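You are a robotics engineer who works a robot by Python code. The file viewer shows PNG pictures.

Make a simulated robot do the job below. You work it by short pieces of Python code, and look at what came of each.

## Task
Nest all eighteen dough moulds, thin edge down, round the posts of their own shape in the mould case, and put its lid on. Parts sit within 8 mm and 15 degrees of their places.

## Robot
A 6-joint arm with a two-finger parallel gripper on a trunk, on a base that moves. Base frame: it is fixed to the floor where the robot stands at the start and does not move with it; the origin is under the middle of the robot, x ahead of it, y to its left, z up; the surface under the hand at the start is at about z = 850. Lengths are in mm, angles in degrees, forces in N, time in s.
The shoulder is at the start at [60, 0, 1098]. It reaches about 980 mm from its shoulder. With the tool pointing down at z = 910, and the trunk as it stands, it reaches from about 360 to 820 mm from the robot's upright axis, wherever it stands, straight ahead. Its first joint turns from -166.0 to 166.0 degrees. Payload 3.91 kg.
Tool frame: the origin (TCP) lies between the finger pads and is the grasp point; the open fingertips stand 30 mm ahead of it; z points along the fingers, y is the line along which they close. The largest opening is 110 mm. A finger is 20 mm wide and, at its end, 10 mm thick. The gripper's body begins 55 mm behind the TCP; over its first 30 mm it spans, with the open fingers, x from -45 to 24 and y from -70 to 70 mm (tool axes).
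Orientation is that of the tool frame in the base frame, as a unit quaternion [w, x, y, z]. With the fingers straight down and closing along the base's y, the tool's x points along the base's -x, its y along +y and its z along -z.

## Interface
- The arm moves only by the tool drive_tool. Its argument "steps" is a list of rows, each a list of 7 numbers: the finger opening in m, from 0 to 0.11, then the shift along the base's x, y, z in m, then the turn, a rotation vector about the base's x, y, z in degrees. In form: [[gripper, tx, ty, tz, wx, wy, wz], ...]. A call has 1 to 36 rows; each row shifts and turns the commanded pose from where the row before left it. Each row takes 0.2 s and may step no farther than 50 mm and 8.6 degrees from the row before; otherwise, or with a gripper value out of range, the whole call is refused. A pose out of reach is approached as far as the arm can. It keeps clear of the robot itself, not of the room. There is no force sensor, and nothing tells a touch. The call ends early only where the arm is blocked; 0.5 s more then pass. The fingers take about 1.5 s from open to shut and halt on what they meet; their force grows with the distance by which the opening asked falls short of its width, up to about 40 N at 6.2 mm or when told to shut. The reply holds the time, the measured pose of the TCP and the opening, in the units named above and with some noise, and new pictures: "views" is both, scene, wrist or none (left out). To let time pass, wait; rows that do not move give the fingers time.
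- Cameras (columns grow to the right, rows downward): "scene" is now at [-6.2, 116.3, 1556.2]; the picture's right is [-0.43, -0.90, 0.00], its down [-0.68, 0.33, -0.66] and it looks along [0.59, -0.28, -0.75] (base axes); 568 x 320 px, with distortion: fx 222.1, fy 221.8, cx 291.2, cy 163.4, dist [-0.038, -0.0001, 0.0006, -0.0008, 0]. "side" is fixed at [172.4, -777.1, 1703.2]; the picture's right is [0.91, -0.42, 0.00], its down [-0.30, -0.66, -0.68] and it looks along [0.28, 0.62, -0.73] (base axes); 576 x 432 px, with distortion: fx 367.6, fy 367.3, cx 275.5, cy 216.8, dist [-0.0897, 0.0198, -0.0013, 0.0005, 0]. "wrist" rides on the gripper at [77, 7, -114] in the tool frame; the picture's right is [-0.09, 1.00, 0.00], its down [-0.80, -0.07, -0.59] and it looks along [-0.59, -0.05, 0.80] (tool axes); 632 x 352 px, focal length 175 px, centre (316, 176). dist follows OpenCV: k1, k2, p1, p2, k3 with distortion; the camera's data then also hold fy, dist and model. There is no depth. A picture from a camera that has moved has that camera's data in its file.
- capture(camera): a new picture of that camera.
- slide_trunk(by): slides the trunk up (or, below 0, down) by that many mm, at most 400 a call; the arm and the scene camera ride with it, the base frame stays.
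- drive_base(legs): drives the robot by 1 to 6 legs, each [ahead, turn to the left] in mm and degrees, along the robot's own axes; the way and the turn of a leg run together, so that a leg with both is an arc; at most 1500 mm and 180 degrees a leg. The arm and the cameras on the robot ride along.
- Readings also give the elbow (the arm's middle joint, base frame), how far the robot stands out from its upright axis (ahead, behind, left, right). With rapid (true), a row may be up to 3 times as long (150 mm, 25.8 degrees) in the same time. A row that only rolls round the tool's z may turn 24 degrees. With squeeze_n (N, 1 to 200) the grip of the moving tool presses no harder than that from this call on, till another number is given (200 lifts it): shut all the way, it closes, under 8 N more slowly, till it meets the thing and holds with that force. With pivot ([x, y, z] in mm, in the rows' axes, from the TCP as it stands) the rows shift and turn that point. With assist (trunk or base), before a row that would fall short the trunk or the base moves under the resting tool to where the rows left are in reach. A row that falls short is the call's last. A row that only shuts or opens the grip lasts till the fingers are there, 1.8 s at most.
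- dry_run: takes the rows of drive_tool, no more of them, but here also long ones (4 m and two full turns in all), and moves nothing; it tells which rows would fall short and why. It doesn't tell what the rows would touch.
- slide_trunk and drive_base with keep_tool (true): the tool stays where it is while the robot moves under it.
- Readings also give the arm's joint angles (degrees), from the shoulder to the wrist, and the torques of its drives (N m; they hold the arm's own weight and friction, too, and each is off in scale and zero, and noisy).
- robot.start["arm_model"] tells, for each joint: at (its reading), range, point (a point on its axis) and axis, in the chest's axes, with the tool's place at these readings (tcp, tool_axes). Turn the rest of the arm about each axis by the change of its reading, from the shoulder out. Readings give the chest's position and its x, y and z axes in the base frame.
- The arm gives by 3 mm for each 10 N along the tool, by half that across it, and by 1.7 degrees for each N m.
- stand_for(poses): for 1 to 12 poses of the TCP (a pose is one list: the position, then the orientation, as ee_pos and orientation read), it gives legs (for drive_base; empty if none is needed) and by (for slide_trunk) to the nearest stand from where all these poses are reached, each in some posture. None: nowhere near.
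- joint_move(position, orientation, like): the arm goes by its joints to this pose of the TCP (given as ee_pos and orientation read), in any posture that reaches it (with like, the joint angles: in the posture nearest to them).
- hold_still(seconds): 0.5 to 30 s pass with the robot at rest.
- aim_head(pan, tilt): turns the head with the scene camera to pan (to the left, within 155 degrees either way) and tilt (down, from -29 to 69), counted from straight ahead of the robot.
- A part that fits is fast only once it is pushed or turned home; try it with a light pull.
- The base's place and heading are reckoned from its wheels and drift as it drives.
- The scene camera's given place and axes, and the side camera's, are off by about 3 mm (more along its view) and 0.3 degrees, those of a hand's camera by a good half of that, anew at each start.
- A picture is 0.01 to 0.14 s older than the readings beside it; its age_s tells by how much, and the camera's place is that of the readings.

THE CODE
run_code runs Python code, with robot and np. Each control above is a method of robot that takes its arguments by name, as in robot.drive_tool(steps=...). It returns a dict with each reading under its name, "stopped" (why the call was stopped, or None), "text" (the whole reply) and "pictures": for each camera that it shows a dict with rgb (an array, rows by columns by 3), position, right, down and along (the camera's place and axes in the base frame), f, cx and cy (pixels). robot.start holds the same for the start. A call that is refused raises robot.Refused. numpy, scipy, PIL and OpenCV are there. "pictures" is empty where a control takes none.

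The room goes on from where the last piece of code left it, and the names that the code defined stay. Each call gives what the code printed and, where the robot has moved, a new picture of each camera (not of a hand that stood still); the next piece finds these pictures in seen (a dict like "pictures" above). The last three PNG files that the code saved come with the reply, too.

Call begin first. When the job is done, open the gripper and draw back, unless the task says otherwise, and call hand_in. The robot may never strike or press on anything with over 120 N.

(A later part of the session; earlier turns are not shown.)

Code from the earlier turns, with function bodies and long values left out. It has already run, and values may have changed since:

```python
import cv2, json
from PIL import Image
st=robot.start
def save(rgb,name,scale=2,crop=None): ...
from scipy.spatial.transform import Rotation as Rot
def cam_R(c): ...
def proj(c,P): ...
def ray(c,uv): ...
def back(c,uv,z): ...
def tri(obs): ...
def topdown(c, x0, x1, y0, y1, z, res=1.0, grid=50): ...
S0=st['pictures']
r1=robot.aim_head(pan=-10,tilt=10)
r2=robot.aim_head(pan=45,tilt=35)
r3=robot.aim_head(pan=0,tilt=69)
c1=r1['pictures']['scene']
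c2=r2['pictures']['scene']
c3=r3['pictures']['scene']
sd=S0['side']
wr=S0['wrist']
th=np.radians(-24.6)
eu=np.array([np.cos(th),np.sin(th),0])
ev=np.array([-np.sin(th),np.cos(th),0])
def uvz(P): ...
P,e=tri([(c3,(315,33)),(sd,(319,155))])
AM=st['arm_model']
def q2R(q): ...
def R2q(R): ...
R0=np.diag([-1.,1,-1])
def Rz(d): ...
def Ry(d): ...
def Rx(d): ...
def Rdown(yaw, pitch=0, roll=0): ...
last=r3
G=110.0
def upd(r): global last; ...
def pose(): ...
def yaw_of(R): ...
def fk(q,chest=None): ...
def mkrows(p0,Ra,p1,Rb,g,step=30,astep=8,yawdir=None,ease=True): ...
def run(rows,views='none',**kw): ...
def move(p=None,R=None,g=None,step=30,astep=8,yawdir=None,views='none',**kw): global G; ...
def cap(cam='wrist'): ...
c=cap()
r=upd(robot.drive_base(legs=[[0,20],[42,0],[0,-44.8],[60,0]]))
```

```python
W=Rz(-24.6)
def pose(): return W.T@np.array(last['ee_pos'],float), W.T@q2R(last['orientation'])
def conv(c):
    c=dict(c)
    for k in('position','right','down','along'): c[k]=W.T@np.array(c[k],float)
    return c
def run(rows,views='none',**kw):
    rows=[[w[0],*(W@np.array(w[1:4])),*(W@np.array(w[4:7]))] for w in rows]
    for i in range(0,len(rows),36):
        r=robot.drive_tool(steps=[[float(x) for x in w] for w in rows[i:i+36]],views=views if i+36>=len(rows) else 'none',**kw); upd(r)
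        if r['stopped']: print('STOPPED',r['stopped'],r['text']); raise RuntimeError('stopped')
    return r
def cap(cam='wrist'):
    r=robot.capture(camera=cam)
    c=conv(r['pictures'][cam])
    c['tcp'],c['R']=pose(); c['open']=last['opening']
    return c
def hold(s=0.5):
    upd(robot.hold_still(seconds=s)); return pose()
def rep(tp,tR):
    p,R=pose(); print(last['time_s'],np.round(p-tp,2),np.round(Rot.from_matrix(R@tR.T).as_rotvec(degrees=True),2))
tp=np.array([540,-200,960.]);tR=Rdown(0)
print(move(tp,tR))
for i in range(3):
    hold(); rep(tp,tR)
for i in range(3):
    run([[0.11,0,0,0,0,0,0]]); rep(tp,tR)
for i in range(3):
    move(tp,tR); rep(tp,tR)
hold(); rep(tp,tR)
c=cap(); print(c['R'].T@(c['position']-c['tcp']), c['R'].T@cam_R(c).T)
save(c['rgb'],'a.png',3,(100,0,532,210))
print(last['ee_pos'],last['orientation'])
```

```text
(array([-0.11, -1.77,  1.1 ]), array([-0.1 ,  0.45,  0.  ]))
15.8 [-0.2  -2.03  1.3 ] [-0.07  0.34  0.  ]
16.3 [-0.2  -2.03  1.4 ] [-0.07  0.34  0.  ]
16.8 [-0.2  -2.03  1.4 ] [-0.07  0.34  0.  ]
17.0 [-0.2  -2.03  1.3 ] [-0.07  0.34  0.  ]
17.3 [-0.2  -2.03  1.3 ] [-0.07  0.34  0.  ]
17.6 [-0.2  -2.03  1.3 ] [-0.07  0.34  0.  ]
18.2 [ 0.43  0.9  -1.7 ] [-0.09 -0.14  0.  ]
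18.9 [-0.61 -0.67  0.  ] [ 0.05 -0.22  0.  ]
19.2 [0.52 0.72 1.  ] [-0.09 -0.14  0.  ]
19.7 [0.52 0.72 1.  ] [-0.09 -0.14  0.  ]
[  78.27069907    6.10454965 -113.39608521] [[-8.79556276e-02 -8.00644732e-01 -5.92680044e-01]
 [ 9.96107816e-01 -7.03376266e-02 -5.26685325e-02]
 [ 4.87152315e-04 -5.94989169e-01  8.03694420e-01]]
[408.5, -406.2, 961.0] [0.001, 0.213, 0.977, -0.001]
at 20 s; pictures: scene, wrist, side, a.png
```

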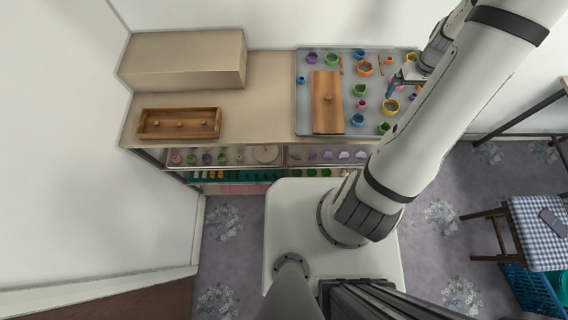

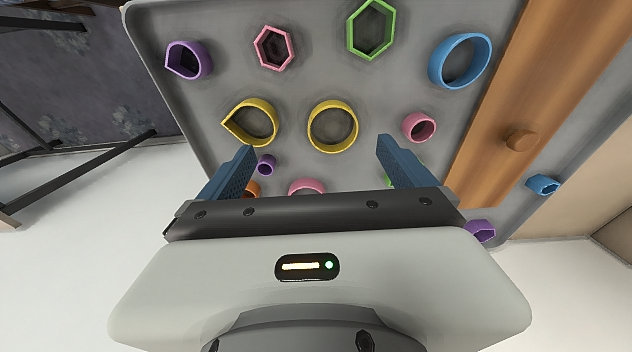

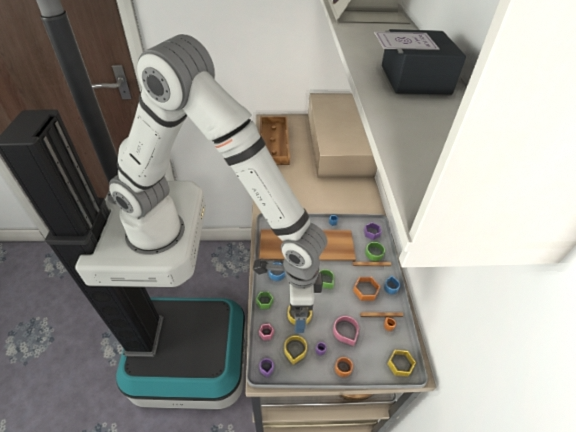

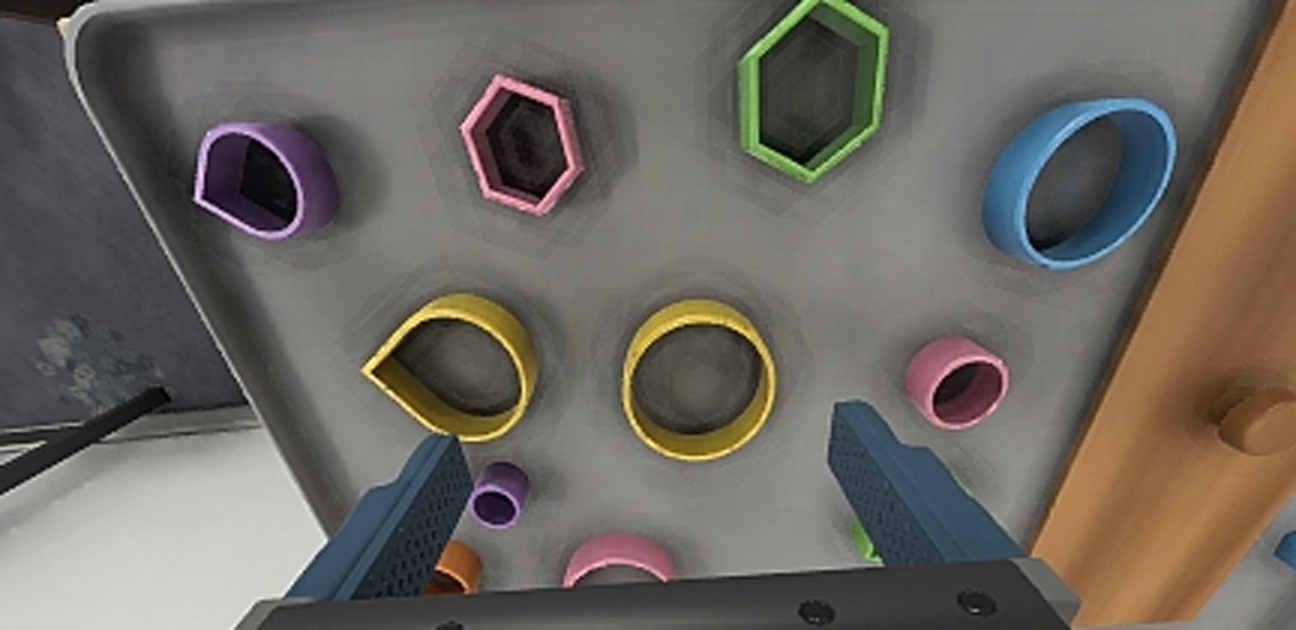

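```python
cmd_p=tp.copy(); cmd_R=tR.copy()
def move(p=None,R=None,g=None,step=30,astep=8,yawdir=None,views='none',**kw):
    global G,cmd_p,cmd_R
    if g is not None: G=g
    p=cmd_p if p is None else np.array(p,float); R=cmd_R if R is None else R
    rows=mkrows(cmd_p,cmd_R,p,R,G,step,astep,yawdir)
    cmd_p,cmd_R=p.copy(),R.copy()
    r=run(rows,views,**kw)
    p1,R1=pose()
    return np.round(p1-p,2), np.round(Rot.from_matrix(R1@R.T).as_rotvec(degrees=True),2)
def cap(cam='wrist'):
    r=robot.capture(camera=cam)
    c=conv(r['pictures'][cam])
    c['tcp'],c['R']=pose(); c['open']=last['opening']; c['cmd']=(cmd_p.copy(),cmd_R.copy()); c['q']=last['joint angles']
    return c
CAMP=np.array([78.,6,-114]); 
test=[]
for d in [(0,0,0),(1,0,0),(2,0,0),(3,0,0),(3,1,0),(3,2,0),(3,3,0),(3,3,-10),(3,3,0),(0,0,0),(-20,0,0),(0,0,0),(0,20,0),(0,0,0)]:
    e=move(tp+np.array(d)); c=cap(); test.append(c)
    f=W.T@fk(c['q'])[0]
    print(d,'ee',e[0],'cam',np.round(c['position']-cmd_R@CAMP-cmd_p,2),'fk',np.round(f-cmd_p,2),e[1],np.round(Rot.from_matrix(cam_R(c).T@cam_R(test[0])).as_rotvec(degrees=True),2),c['age_s'])
```

```text
(0, 0, 0) ee [0.52 0.72 1.  ] cam [-0.02  0.99  0.2 ] fk [-0.5   0.49  0.7 ] [-0.09 -0.14  0.  ] [-0.  0. -0.] 0.036
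(1, 0, 0) ee [1.35 0.79 0.6 ] cam [-0.09  0.87  1.4 ] fk [-0.18  0.73  1.57] [ 0.05 -0.22  0.  ] [ 0.12  0.   -0.03] 0.036
(2, 0, 0) ee [0.95 1.17 0.2 ] cam [-0.11  0.66  0.6 ] fk [-0.27  1.11  1.17] [ 0.05 -0.22  0.  ] [ 0.    0.08 -0.05] 0.036
(3, 0, 0) ee [1.14 0.73 0.  ] cam [1.49 0.97 0.6 ] fk [-0.23  0.5   0.45] [-0.09 -0.14  0.  ] [ 0.08  0.06 -0.  ] 0.036
(3, 1, 0) ee [0.72 0.41 1.1 ] cam [0.75 1.83 0.7 ] fk [-0.15  1.3   0.03] [-0.09 -0.14  0.  ] [ 0.04  0.07 -0.1 ] 0.037
(3, 2, 0) ee [0.98 0.52 0.3 ] cam [ 1.3   1.08 -0.1 ] fk [0.05 1.11 0.43] [-0.09 -0.14  0.  ] [ 0.05 -0.12 -0.08] 0.037
(3, 3, 0) ee [-0.14  0.77 -0.5 ] cam [-0.33  0.99 -0.5 ] fk [-1.03  0.7   0.36] [-0.09 -0.14  0.  ] [ 0.05 -0.04  0.07] 0.037
(3, 3, -10) ee [0.02 0.18 0.2 ] cam [-0.59  1.09  0.5 ] fk [-0.43  1.27  0.84] [ 0.05 -0.22  0.  ] [ 0.15 -0.05 -0.05] 0.02
(3, 3, 0) ee [-0.65  0.43  0.8 ] cam [-0.34  0.54 -0.4 ] fk [-0.36  1.22  0.09] [-0.09 -0.14  0.  ] [ 0.1   0.05 -0.  ] 0.02
(0, 0, 0) ee [0.15 0.55 1.  ] cam [-0.18  0.37  1.3 ] fk [-0.64  0.3   0.75] [ 0.05 -0.22  0.  ] [ 0.06 -0.06 -0.03] 0.037
(-20, 0, 0) ee [ 0.37 -0.92  0.9 ] cam [2.28 0.26 1.8 ] fk [0.07 0.67 0.33] [-0.05  0.22  0.11] [0.08 0.38 0.02] 0.021
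(0, 0, 0) ee [0.86 1.65 1.  ] cam [1.55 2.6  2.1 ] fk [-0.37  1.15  1.42] [-0.05  0.22  0.11] [0.1  0.46 0.02] 0.021
(0, 20, 0) ee [ 1.32  0.11 -0.2 ] cam [1.91 0.8  1.9 ] fk [0.31 0.37 0.4 ] [-0.16  0.2   0.11] [0.02 0.37 0.01] 0.021
(0, 0, 0) ee [ 0.06 -0.7   1.3 ] cam [ 2.22 -0.07  1.4 ] fk [0.28 0.06 0.8 ] [-0.05  0.22  0.11] [ 0.19  0.39 -0.15] 0.038
at 27 s; pictures: scene, wrist, side
```

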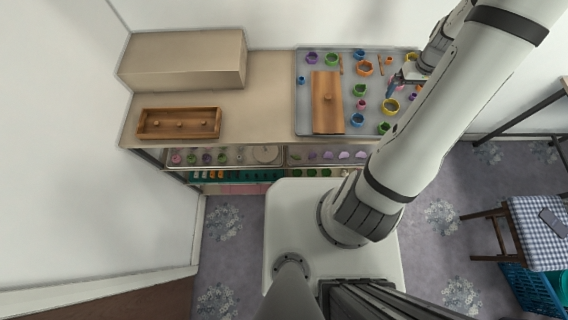

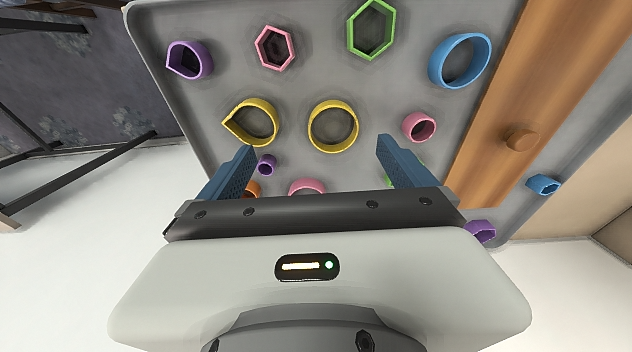

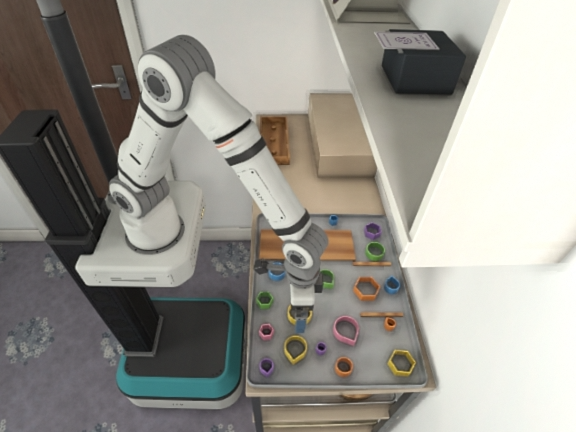

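```python
def ideal(c,p=None,R=None):
    d=dict(c); p=c['cmd'][0] if p is None else p; R=c['cmd'][1] if R is None else R
    d['position']=p+R@CAMP; M=R@CAMR
    d['right'],d['down'],d['along']=M[:,0],M[:,1],M[:,2]; return d
CAMR=Rot.from_matrix([c['R'].T@cam_R(c).T for c in test]).mean().as_matrix()
print(CAMR, np.mean([c['R'].T@(c['position']-c['tcp']) for c in test],0))
def td(c): return cv2.cvtColor(topdown(ideal(c),500,590,-235,-145,870,0.25,0),cv2.COLOR_RGB2GRAY).astype(np.float32)
ref=td(test[0])
for c in test:
    M=np.eye(2,3,dtype=np.float32)
    _,M=cv2.findTransformECC(ref,td(c),M,cv2.MOTION_TRANSLATION,(3,100,1e-5),None,5)
    print(c['cmd'][0]-tp,'true-cmd (u,v)',np.round(M[::-1,2]*0.25,2))
```

```text
[[-8.88807394e-02 -8.00964467e-01 -5.92077814e-01]
 [ 9.96042273e-01 -7.15160913e-02 -5.27753701e-02]
 [-7.18948305e-05 -5.94425245e-01  8.04150871e-01]] [  77.72033113    6.42326373 -114.36040406]
[0. 0. 0.] true-cmd (u,v) [-0. -0.]
[1. 0. 0.] true-cmd (u,v) [0.39 0.01]
[2. 0. 0.] true-cmd (u,v) [0.42 0.09]
[3. 0. 0.] true-cmd (u,v) [0.54 0.1 ]
[3. 1. 0.] true-cmd (u,v) [0.58 0.22]
[3. 2. 0.] true-cmd (u,v) [0.62 0.23]
[3. 3. 0.] true-cmd (u,v) [-0.33  0.23]
[  3.   3. -10.] true-cmd (u,v) [-0.28  0.34]
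[3. 3. 0.] true-cmd (u,v) [0.14 0.14]
[0. 0. 0.] true-cmd (u,v) [0.17 0.01]
[-20.   0.   0.] true-cmd (u,v) [ 0.16 -0.28]
[0. 0. 0.] true-cmd (u,v) [-0.05  0.58]
[ 0. 20.  0.] true-cmd (u,v) [0.4  0.15]
[0. 0. 0.] true-cmd (u,v) [ 0.2  -0.51]
at 27 s; pictures: none, as the robot has not moved
```

```python
move([480,-250,1060],Rdown(0))
r=upd(robot.slide_trunk(by=-100)); print(r['text'])
ra=upd(robot.aim_head(pan=0,tilt=20)); ca=conv(ra['pictures']['scene'])
save(ca['rgb'],'a.png',2)
cmd_p=cmd_p+np.array([0,0,-100.]); rep(cmd_p,cmd_R)
```

```text
time_s: 30.5
ee_pos: [333.6, -427.5, 961.0]
orientation: [-0.002, 0.212, 0.977, 0.0]
opening: 110.0
joint angles: [40.2, 13.6, 0.0, 117.4, -0.2, 49.1, -39.9]
joint torques: [0.21, -14.37, 0.18, -6.81, -0.02, -0.01, 0.06]
elbow: [203.9, -151.4, 1381.8]
trunk travel left (down, up): [-423.0, 187.0]
robot x, y, heading: [93.9, -8.7, -24.6]
stands out: [452.0, 260.0, 263.0, 351.0]
chest position: [92.5, -8.7, 998.9]
chest axes: [[0.9098, -0.4151, -0.0002], [0.4151, 0.9098, 0.0001], [0.0001, -0.0002, 1.0]]
head pan, tilt: [-0.1, 68.8]
32.0 [1.11 0.31 0.6 ] [-0.05  0.22  0.11]
at 32 s; pictures: scene, wrist, side, a.png
```

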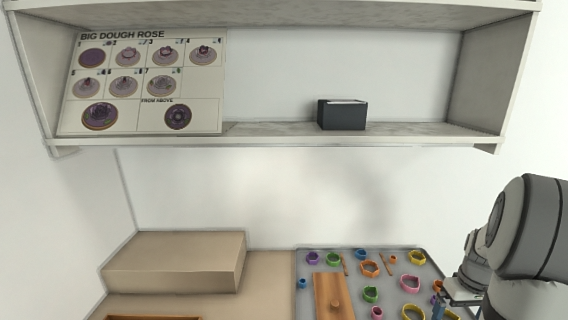

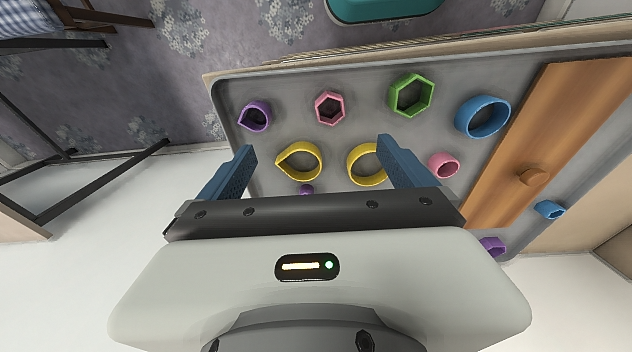

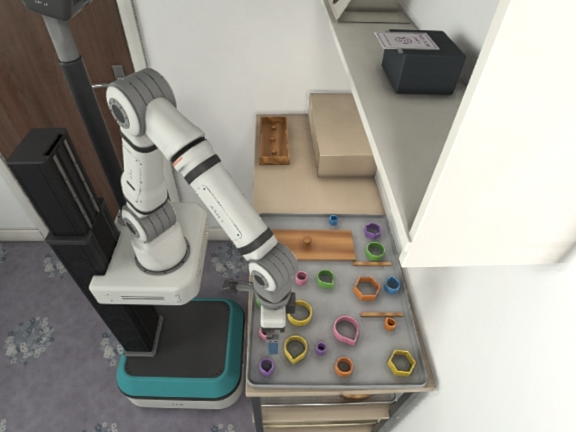

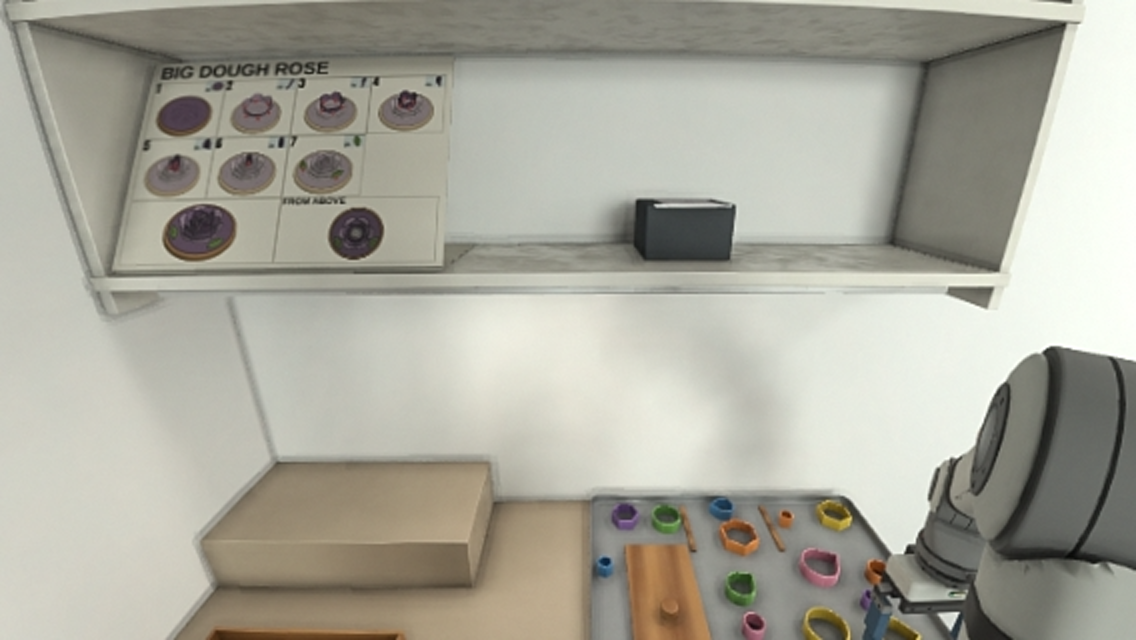

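```python
sdT=conv(S0['side']); c1T=conv(c1)
print(tri([(ca,(499,154)),(sdT,(402,265))]))
print(tri([(ca,(504,143)),(sdT,(401,254))]))
print(tri([(ca,(504,143)),(c1T,(533,221))]))
print(tri([(ca,(45,145)),(c1T,(171,192.5))]))
from scipy.optimize import least_squares
def ik(p,R,q0=None):
    q0=np.array(last['joint angles'] if q0 is None else q0,float)
    idx=[0,1,3,4,5,6]
    def f(x):
        q=np.zeros(7);q[idx]=x; a,b,_=fk(q)
        return np.r_[W.T@a-p, 200*Rot.from_matrix(W.T@b@R.T).as_rotvec()]
    s=least_squares(f,q0[idx]); q=np.zeros(7);q[idx]=s.x
    return q,np.linalg.norm(s.fun)
def clear(q):
    a,b,pts=fk(q); pts=pts@W; 
    t=np.linspace(0,1,12)[:,None]
    S=np.vstack([pts[3]+(pts[5]-pts[3])*t]); rad=np.r_[80,70,[62]*8,66,70]
    dshelf=np.hypot(np.maximum(625-S[:,0],0),np.maximum(1335-S[:,2],0))-rad
    return dict(shelf=round(dshelf.min()),back=round(835-pts[5][0]-65),left=round(775-pts[5][1]-65))
for p,y in [((780,85,930),0),((780,85,980),0),((774,-322,930),0),((497,649,950),0),((450,-140,880),0)]:
    q,e=ik(np.array(p,float),Rdown(y)); print(p,np.round(q),round(e,2),clear(q))
```

```text
(array([ 640.17487086, -367.28581211, 1332.07180081]), [array([0.7, 0.7]), array([ 1.4, -1.5])])
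(array([ 633.55938298, -368.63944293, 1360.91218811]), [array([1.8, 1.8]), array([ 3.4, -3.8])])
(array([ 649.11484228, -378.79452547, 1360.67229691]), [array([0.2, 0.3]), array([-0.2, -0.4])])
(array([ 536.38609524,  695.23789932, 1390.00786411]), [array([ 1.1, -1.4]), array([-0.7,  0.8])])
(780, 85, 930) [-5. 41.  0. 77. -0. 62.  5.] 0.0 {'shelf': 65, 'back': -10, 'left': 625}
(780, 85, 980) [-5. 38.  0. 74. -0. 68.  5.] 0.0 {'shelf': 39, 'back': -10, 'left': 625}
(774, -322, 930) [ 29.  56.   0.  49.   0.  75. -29.] 0.0 {'shelf': 108, 'back': -4, 'left': 1032}
(497, 649, 950) [-60.  53.   0.  51.  -0.  76.  61.] 0.0 {'shelf': 151, 'back': 273, 'left': 61}
(450, -140, 880) [ 30.  12.   0. 136.   0.  31. -29.] 0.0 {'shelf': 222, 'back': 320, 'left': 850}
at 32 s; pictures: none, as the robot has not moved
```

```python
SV=[]
for p in [(520,-290),(520,-130),(620,-100),(620,-270),(735,-290),(735,-150),(735,0),(700,100)]:
    move([p[0],p[1],945],Rdown(0),step=35); move(); SV.append(cap())
def sheet(ims,ncol,name):
    h=max(i.shape[0] for i in ims); w=max(i.shape[1] for i in ims)
    nr=(len(ims)+ncol-1)//ncol; out=np.zeros((nr*h,ncol*w,3),np.uint8)
    for k,i in enumerate(ims): out[k//ncol*h:k//ncol*h+i.shape[0],k%ncol*w:k%ncol*w+i.shape[1]]=i
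    Image.fromarray(out).save(name)
def up(im,s): return cv2.resize(np.ascontiguousarray(im),None,fx=s,fy=s,interpolation=cv2.INTER_CUBIC)
sheet([up(c['rgb'][:210,110:520],2) for c in SV[:4]],2,'a.png')
sheet([up(c['rgb'][:210,110:520],2) for c in SV[4:]],2,'b.png')
```

```text
at 46 s; pictures: scene, wrist, side, a.png, b.png
```

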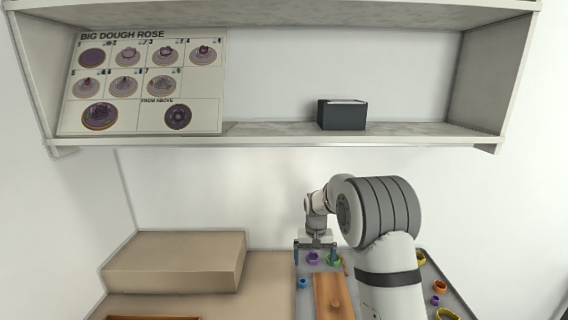

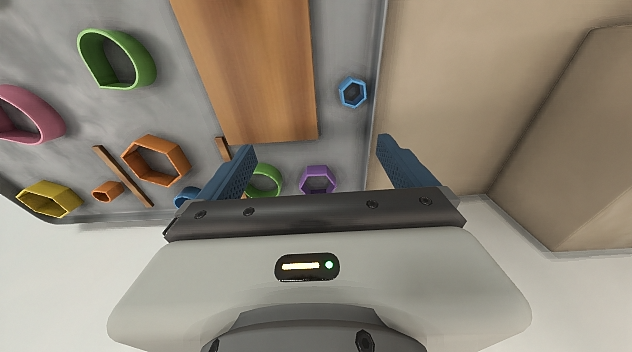

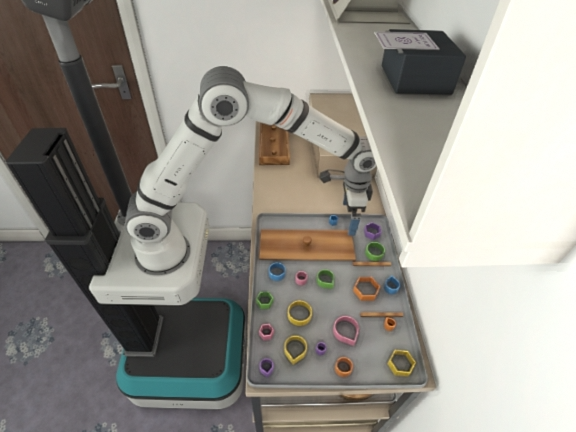

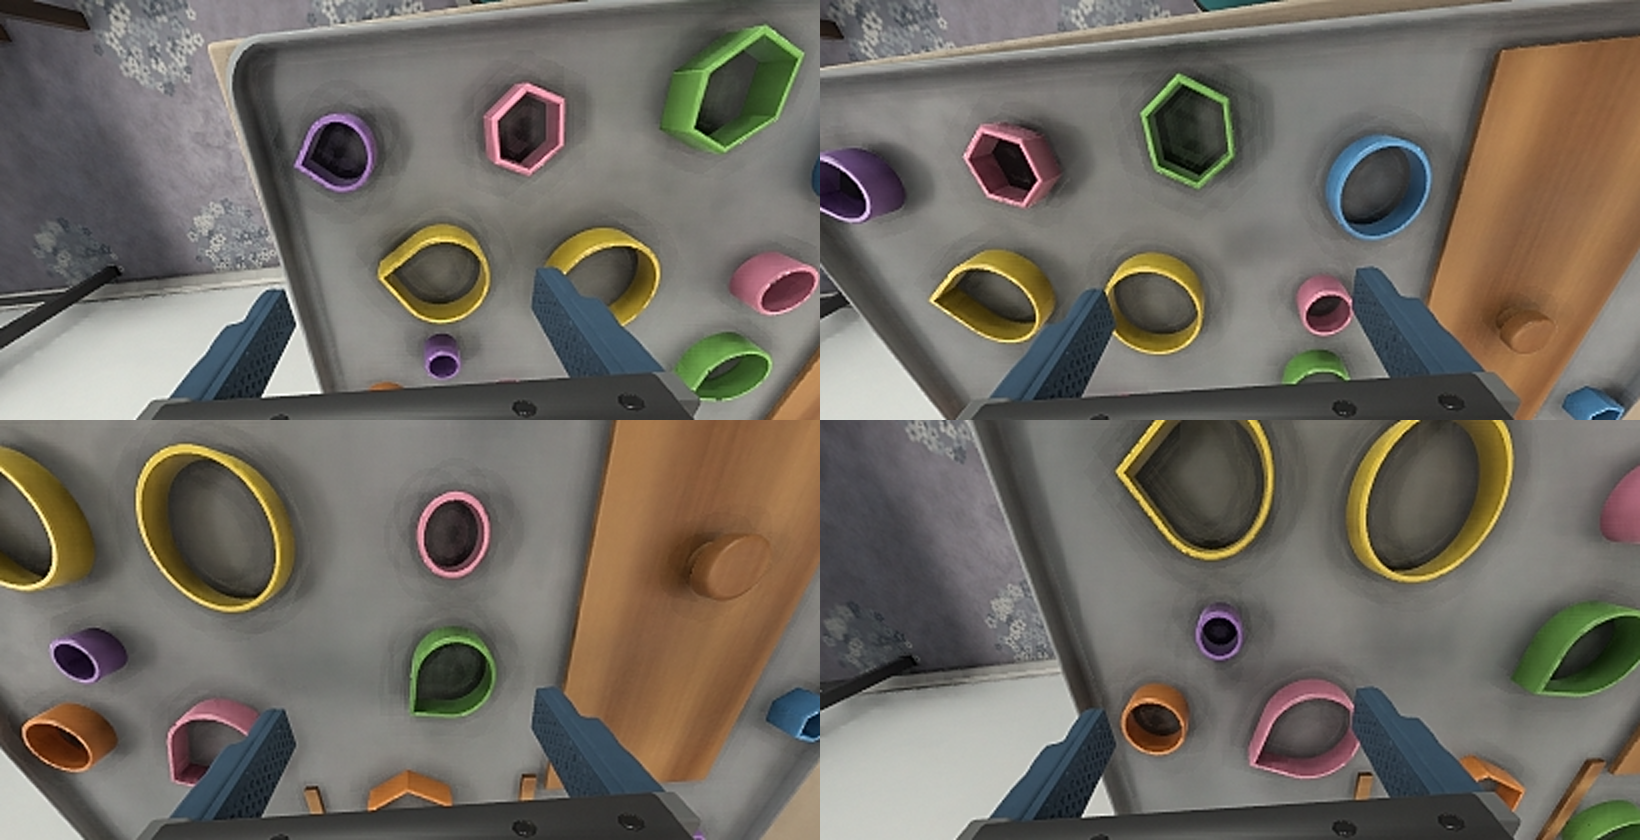

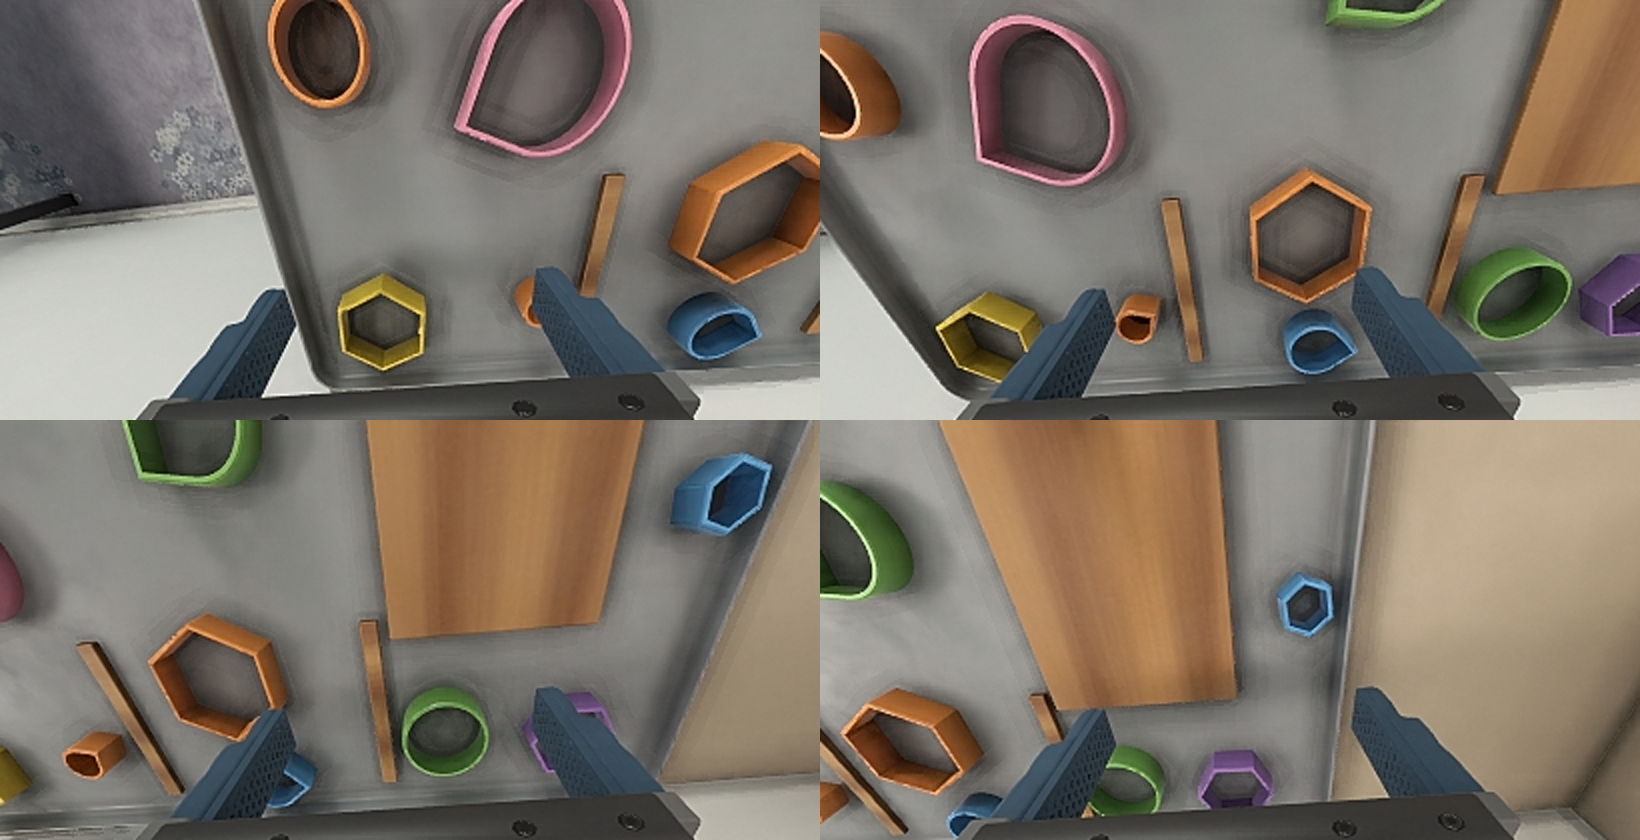

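```python
CV=[]
move([560,300,975],Rdown(0),step=35)
for p,y in [((555,470,960),0),((555,560,960),0),((555,630,960),0)]:
    move(p,Rdown(y)); move(); CV.append(cap())
sheet([up(c['rgb'][:200,110:520],3) for c in CV],1,'a.png')
```

```text
at 53 s; pictures: scene, wrist, side, a.png
```

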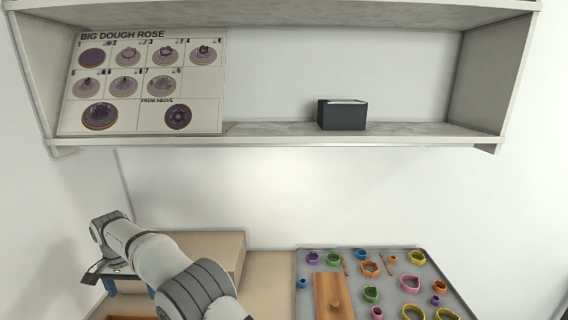

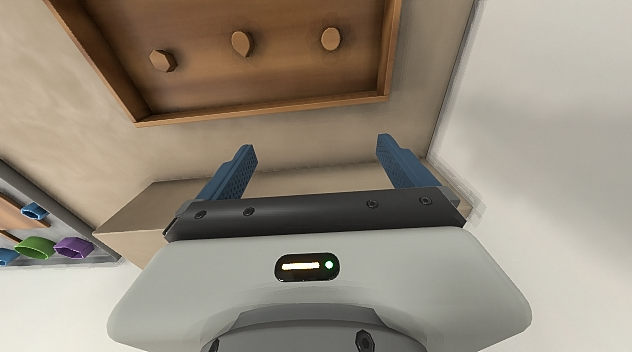

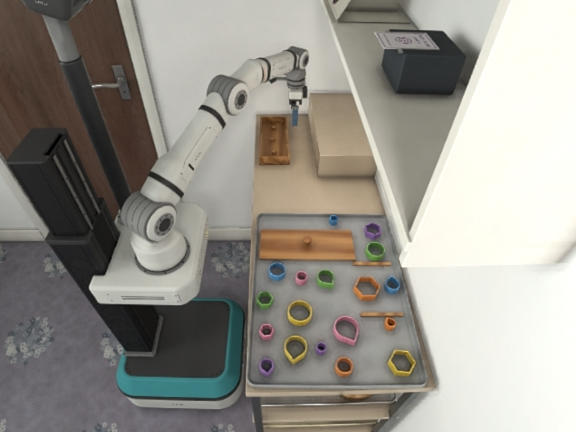

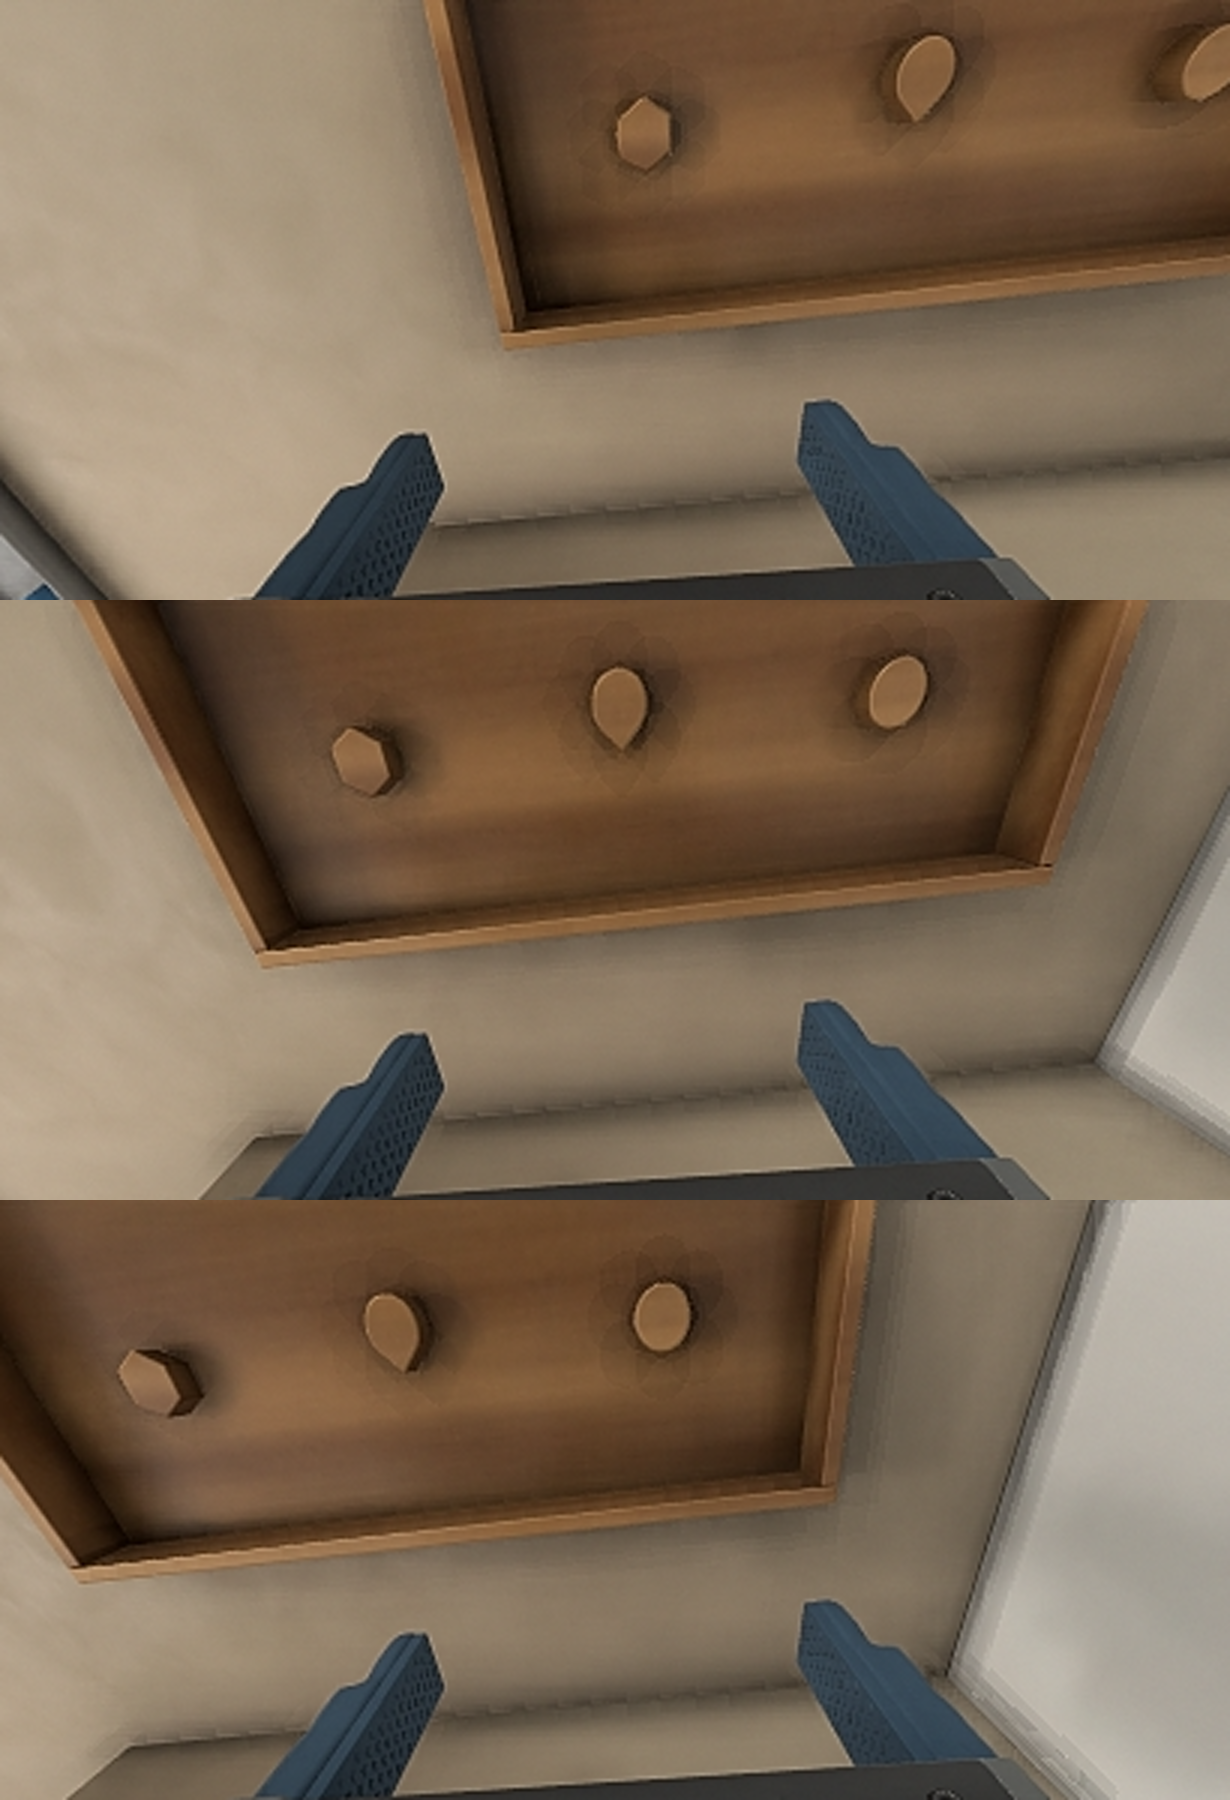

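```python
for p,y in [((490,560,945),0),((480,610,960),90),((480,530,945),90),((480,440,945),90),((480,450,945),0),((480,440,945),-90),((480,520,945),-90)]:
    move(p,Rdown(y),astep=16 if False else 8); move(); CV.append(cap())
sheet([up(c['rgb'][:200,110:520],2) for c in CV[3:]],2,'a.png')
```

```text
at 69 s; pictures: scene, wrist, side, a.png
```

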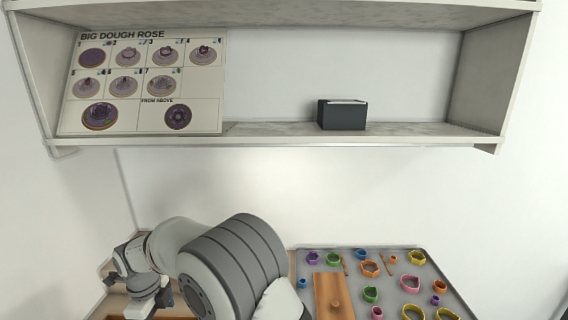

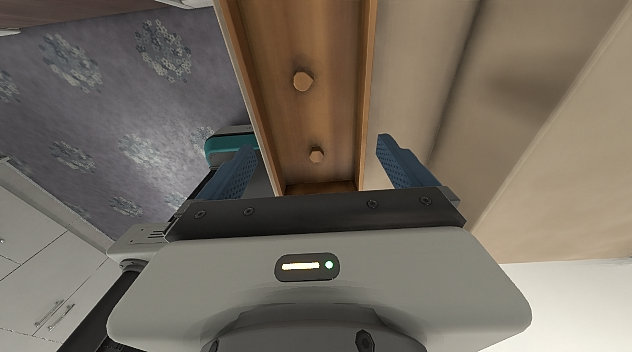

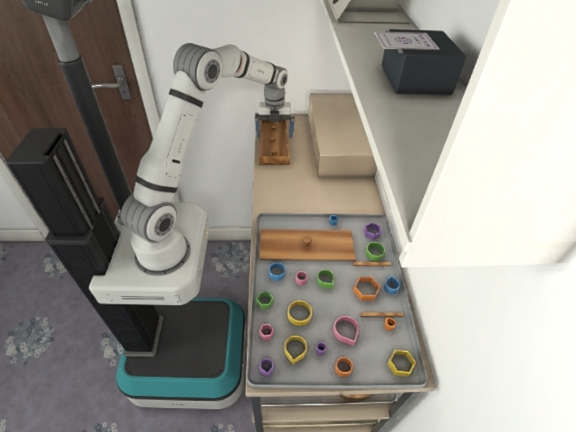

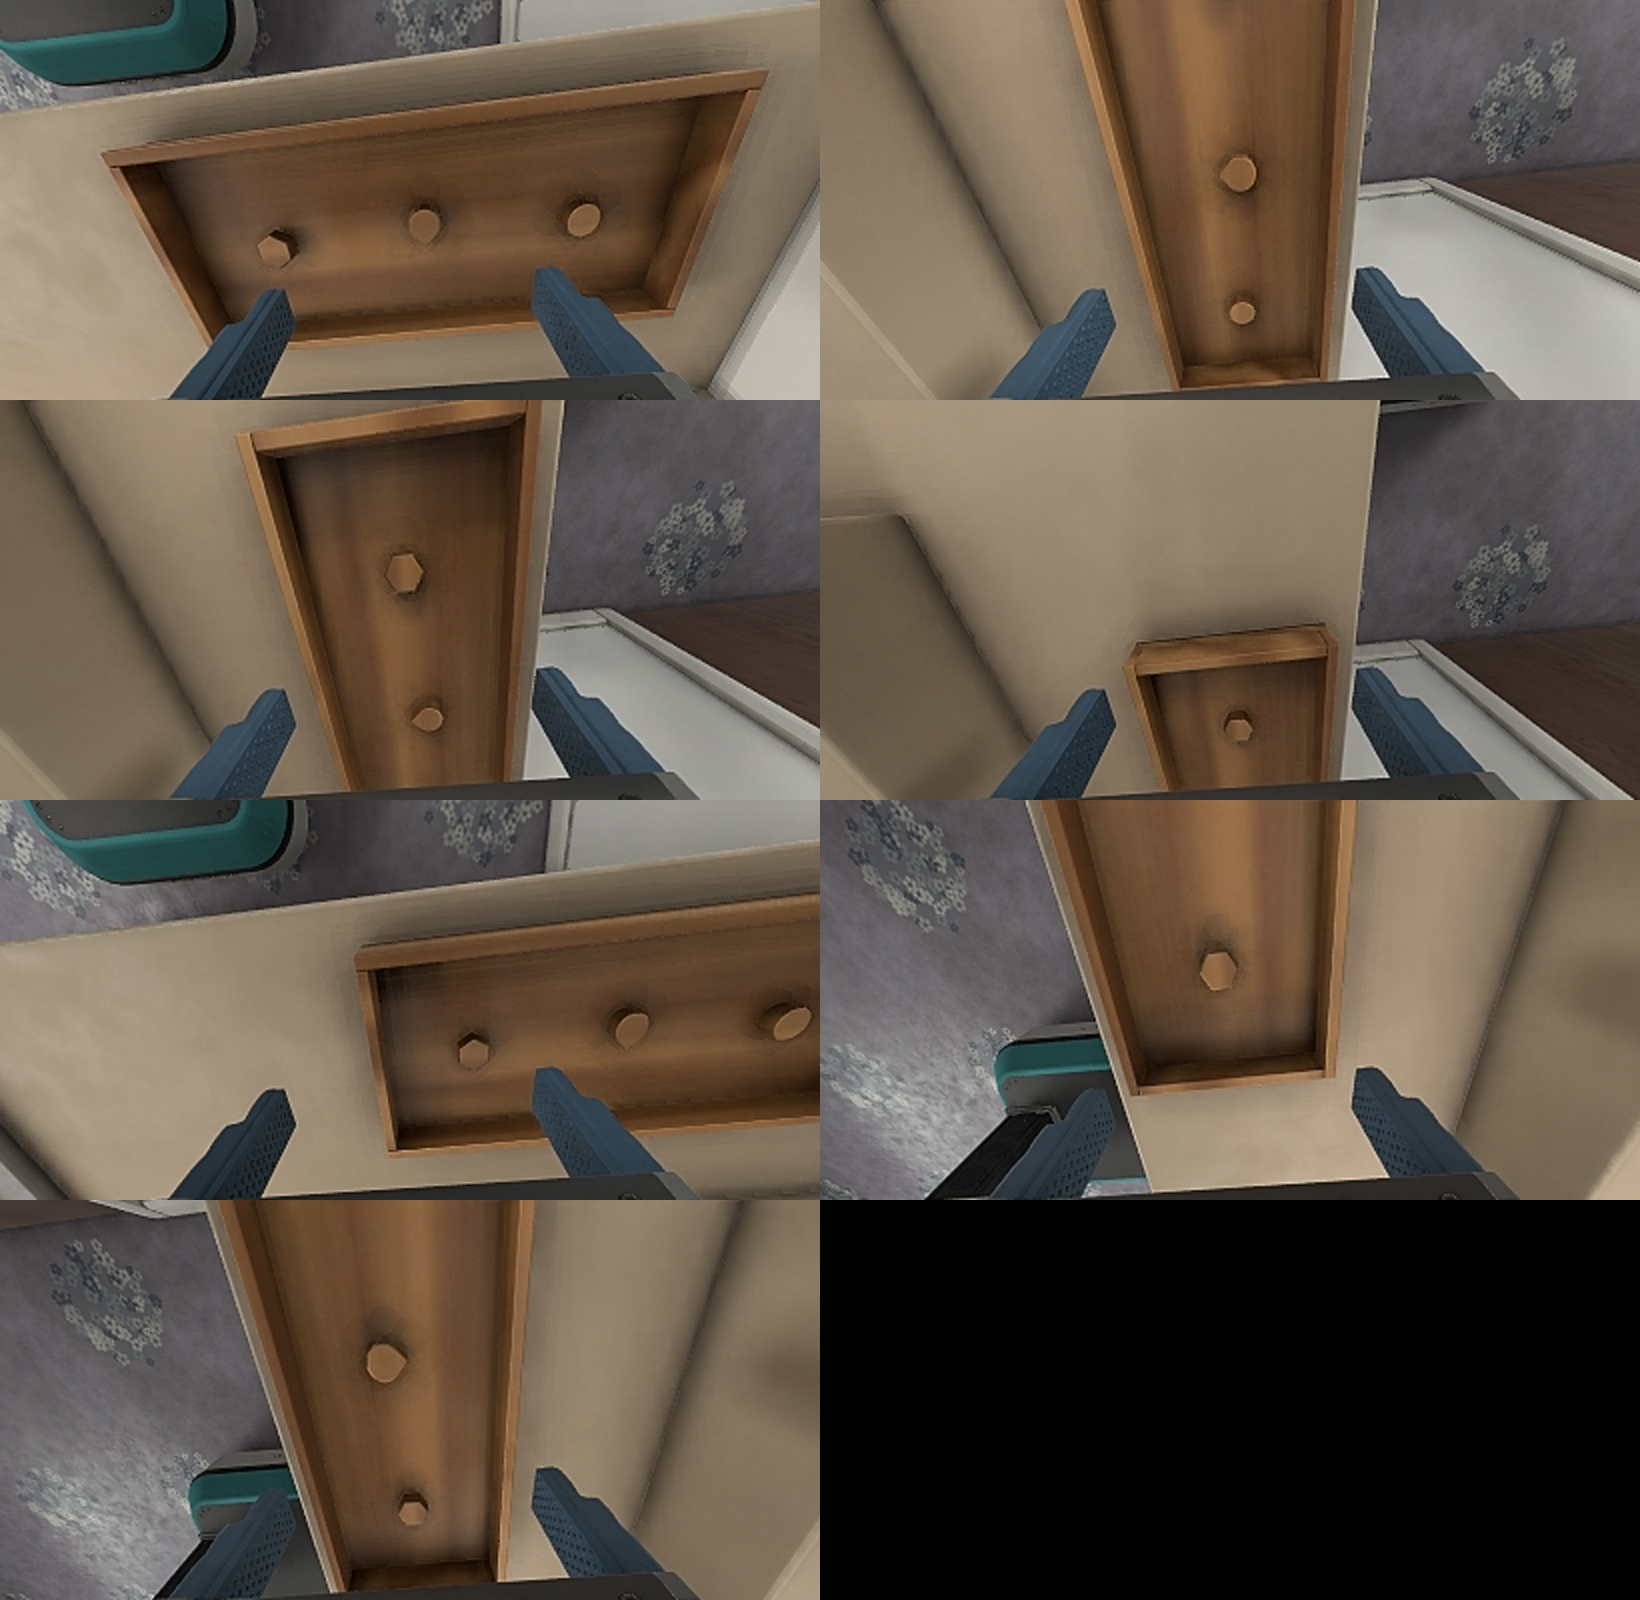

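```python
move([520,250,990],Rdown(-90),step=35)
for p,R in [((500,-150,930),Rdown(-90,40)),((500,-260,930),Rdown(-90,40))]:
    q,e=ik(np.array(p,float),R); print(np.round(q),e,clear(q))
move([500,100,990],Rdown(-90,20),step=35)
OV=[]
move([490,-100,950],Rdown(-90,40))
move([490,-120,925],Rdown(-90,40)); move(); OV.append(cap())
move([490,-230,925],Rdown(-90,40)); move(); OV.append(cap())
sheet([up(c['rgb'][:200,110:520],4) for c in OV],1,'a.png')
```

```text
[  8.  13.   0. 135. -62.  46. 133.] 3.216887050249537e-13 {'shelf': 189, 'back': 270, 'left': 728}
[ 24.  16.   0. 130. -70.  38. 125.] 4.5327436780864605e-12 {'shelf': 188, 'back': 270, 'left': 838}
at 78 s; pictures: scene, wrist, side, a.png
```

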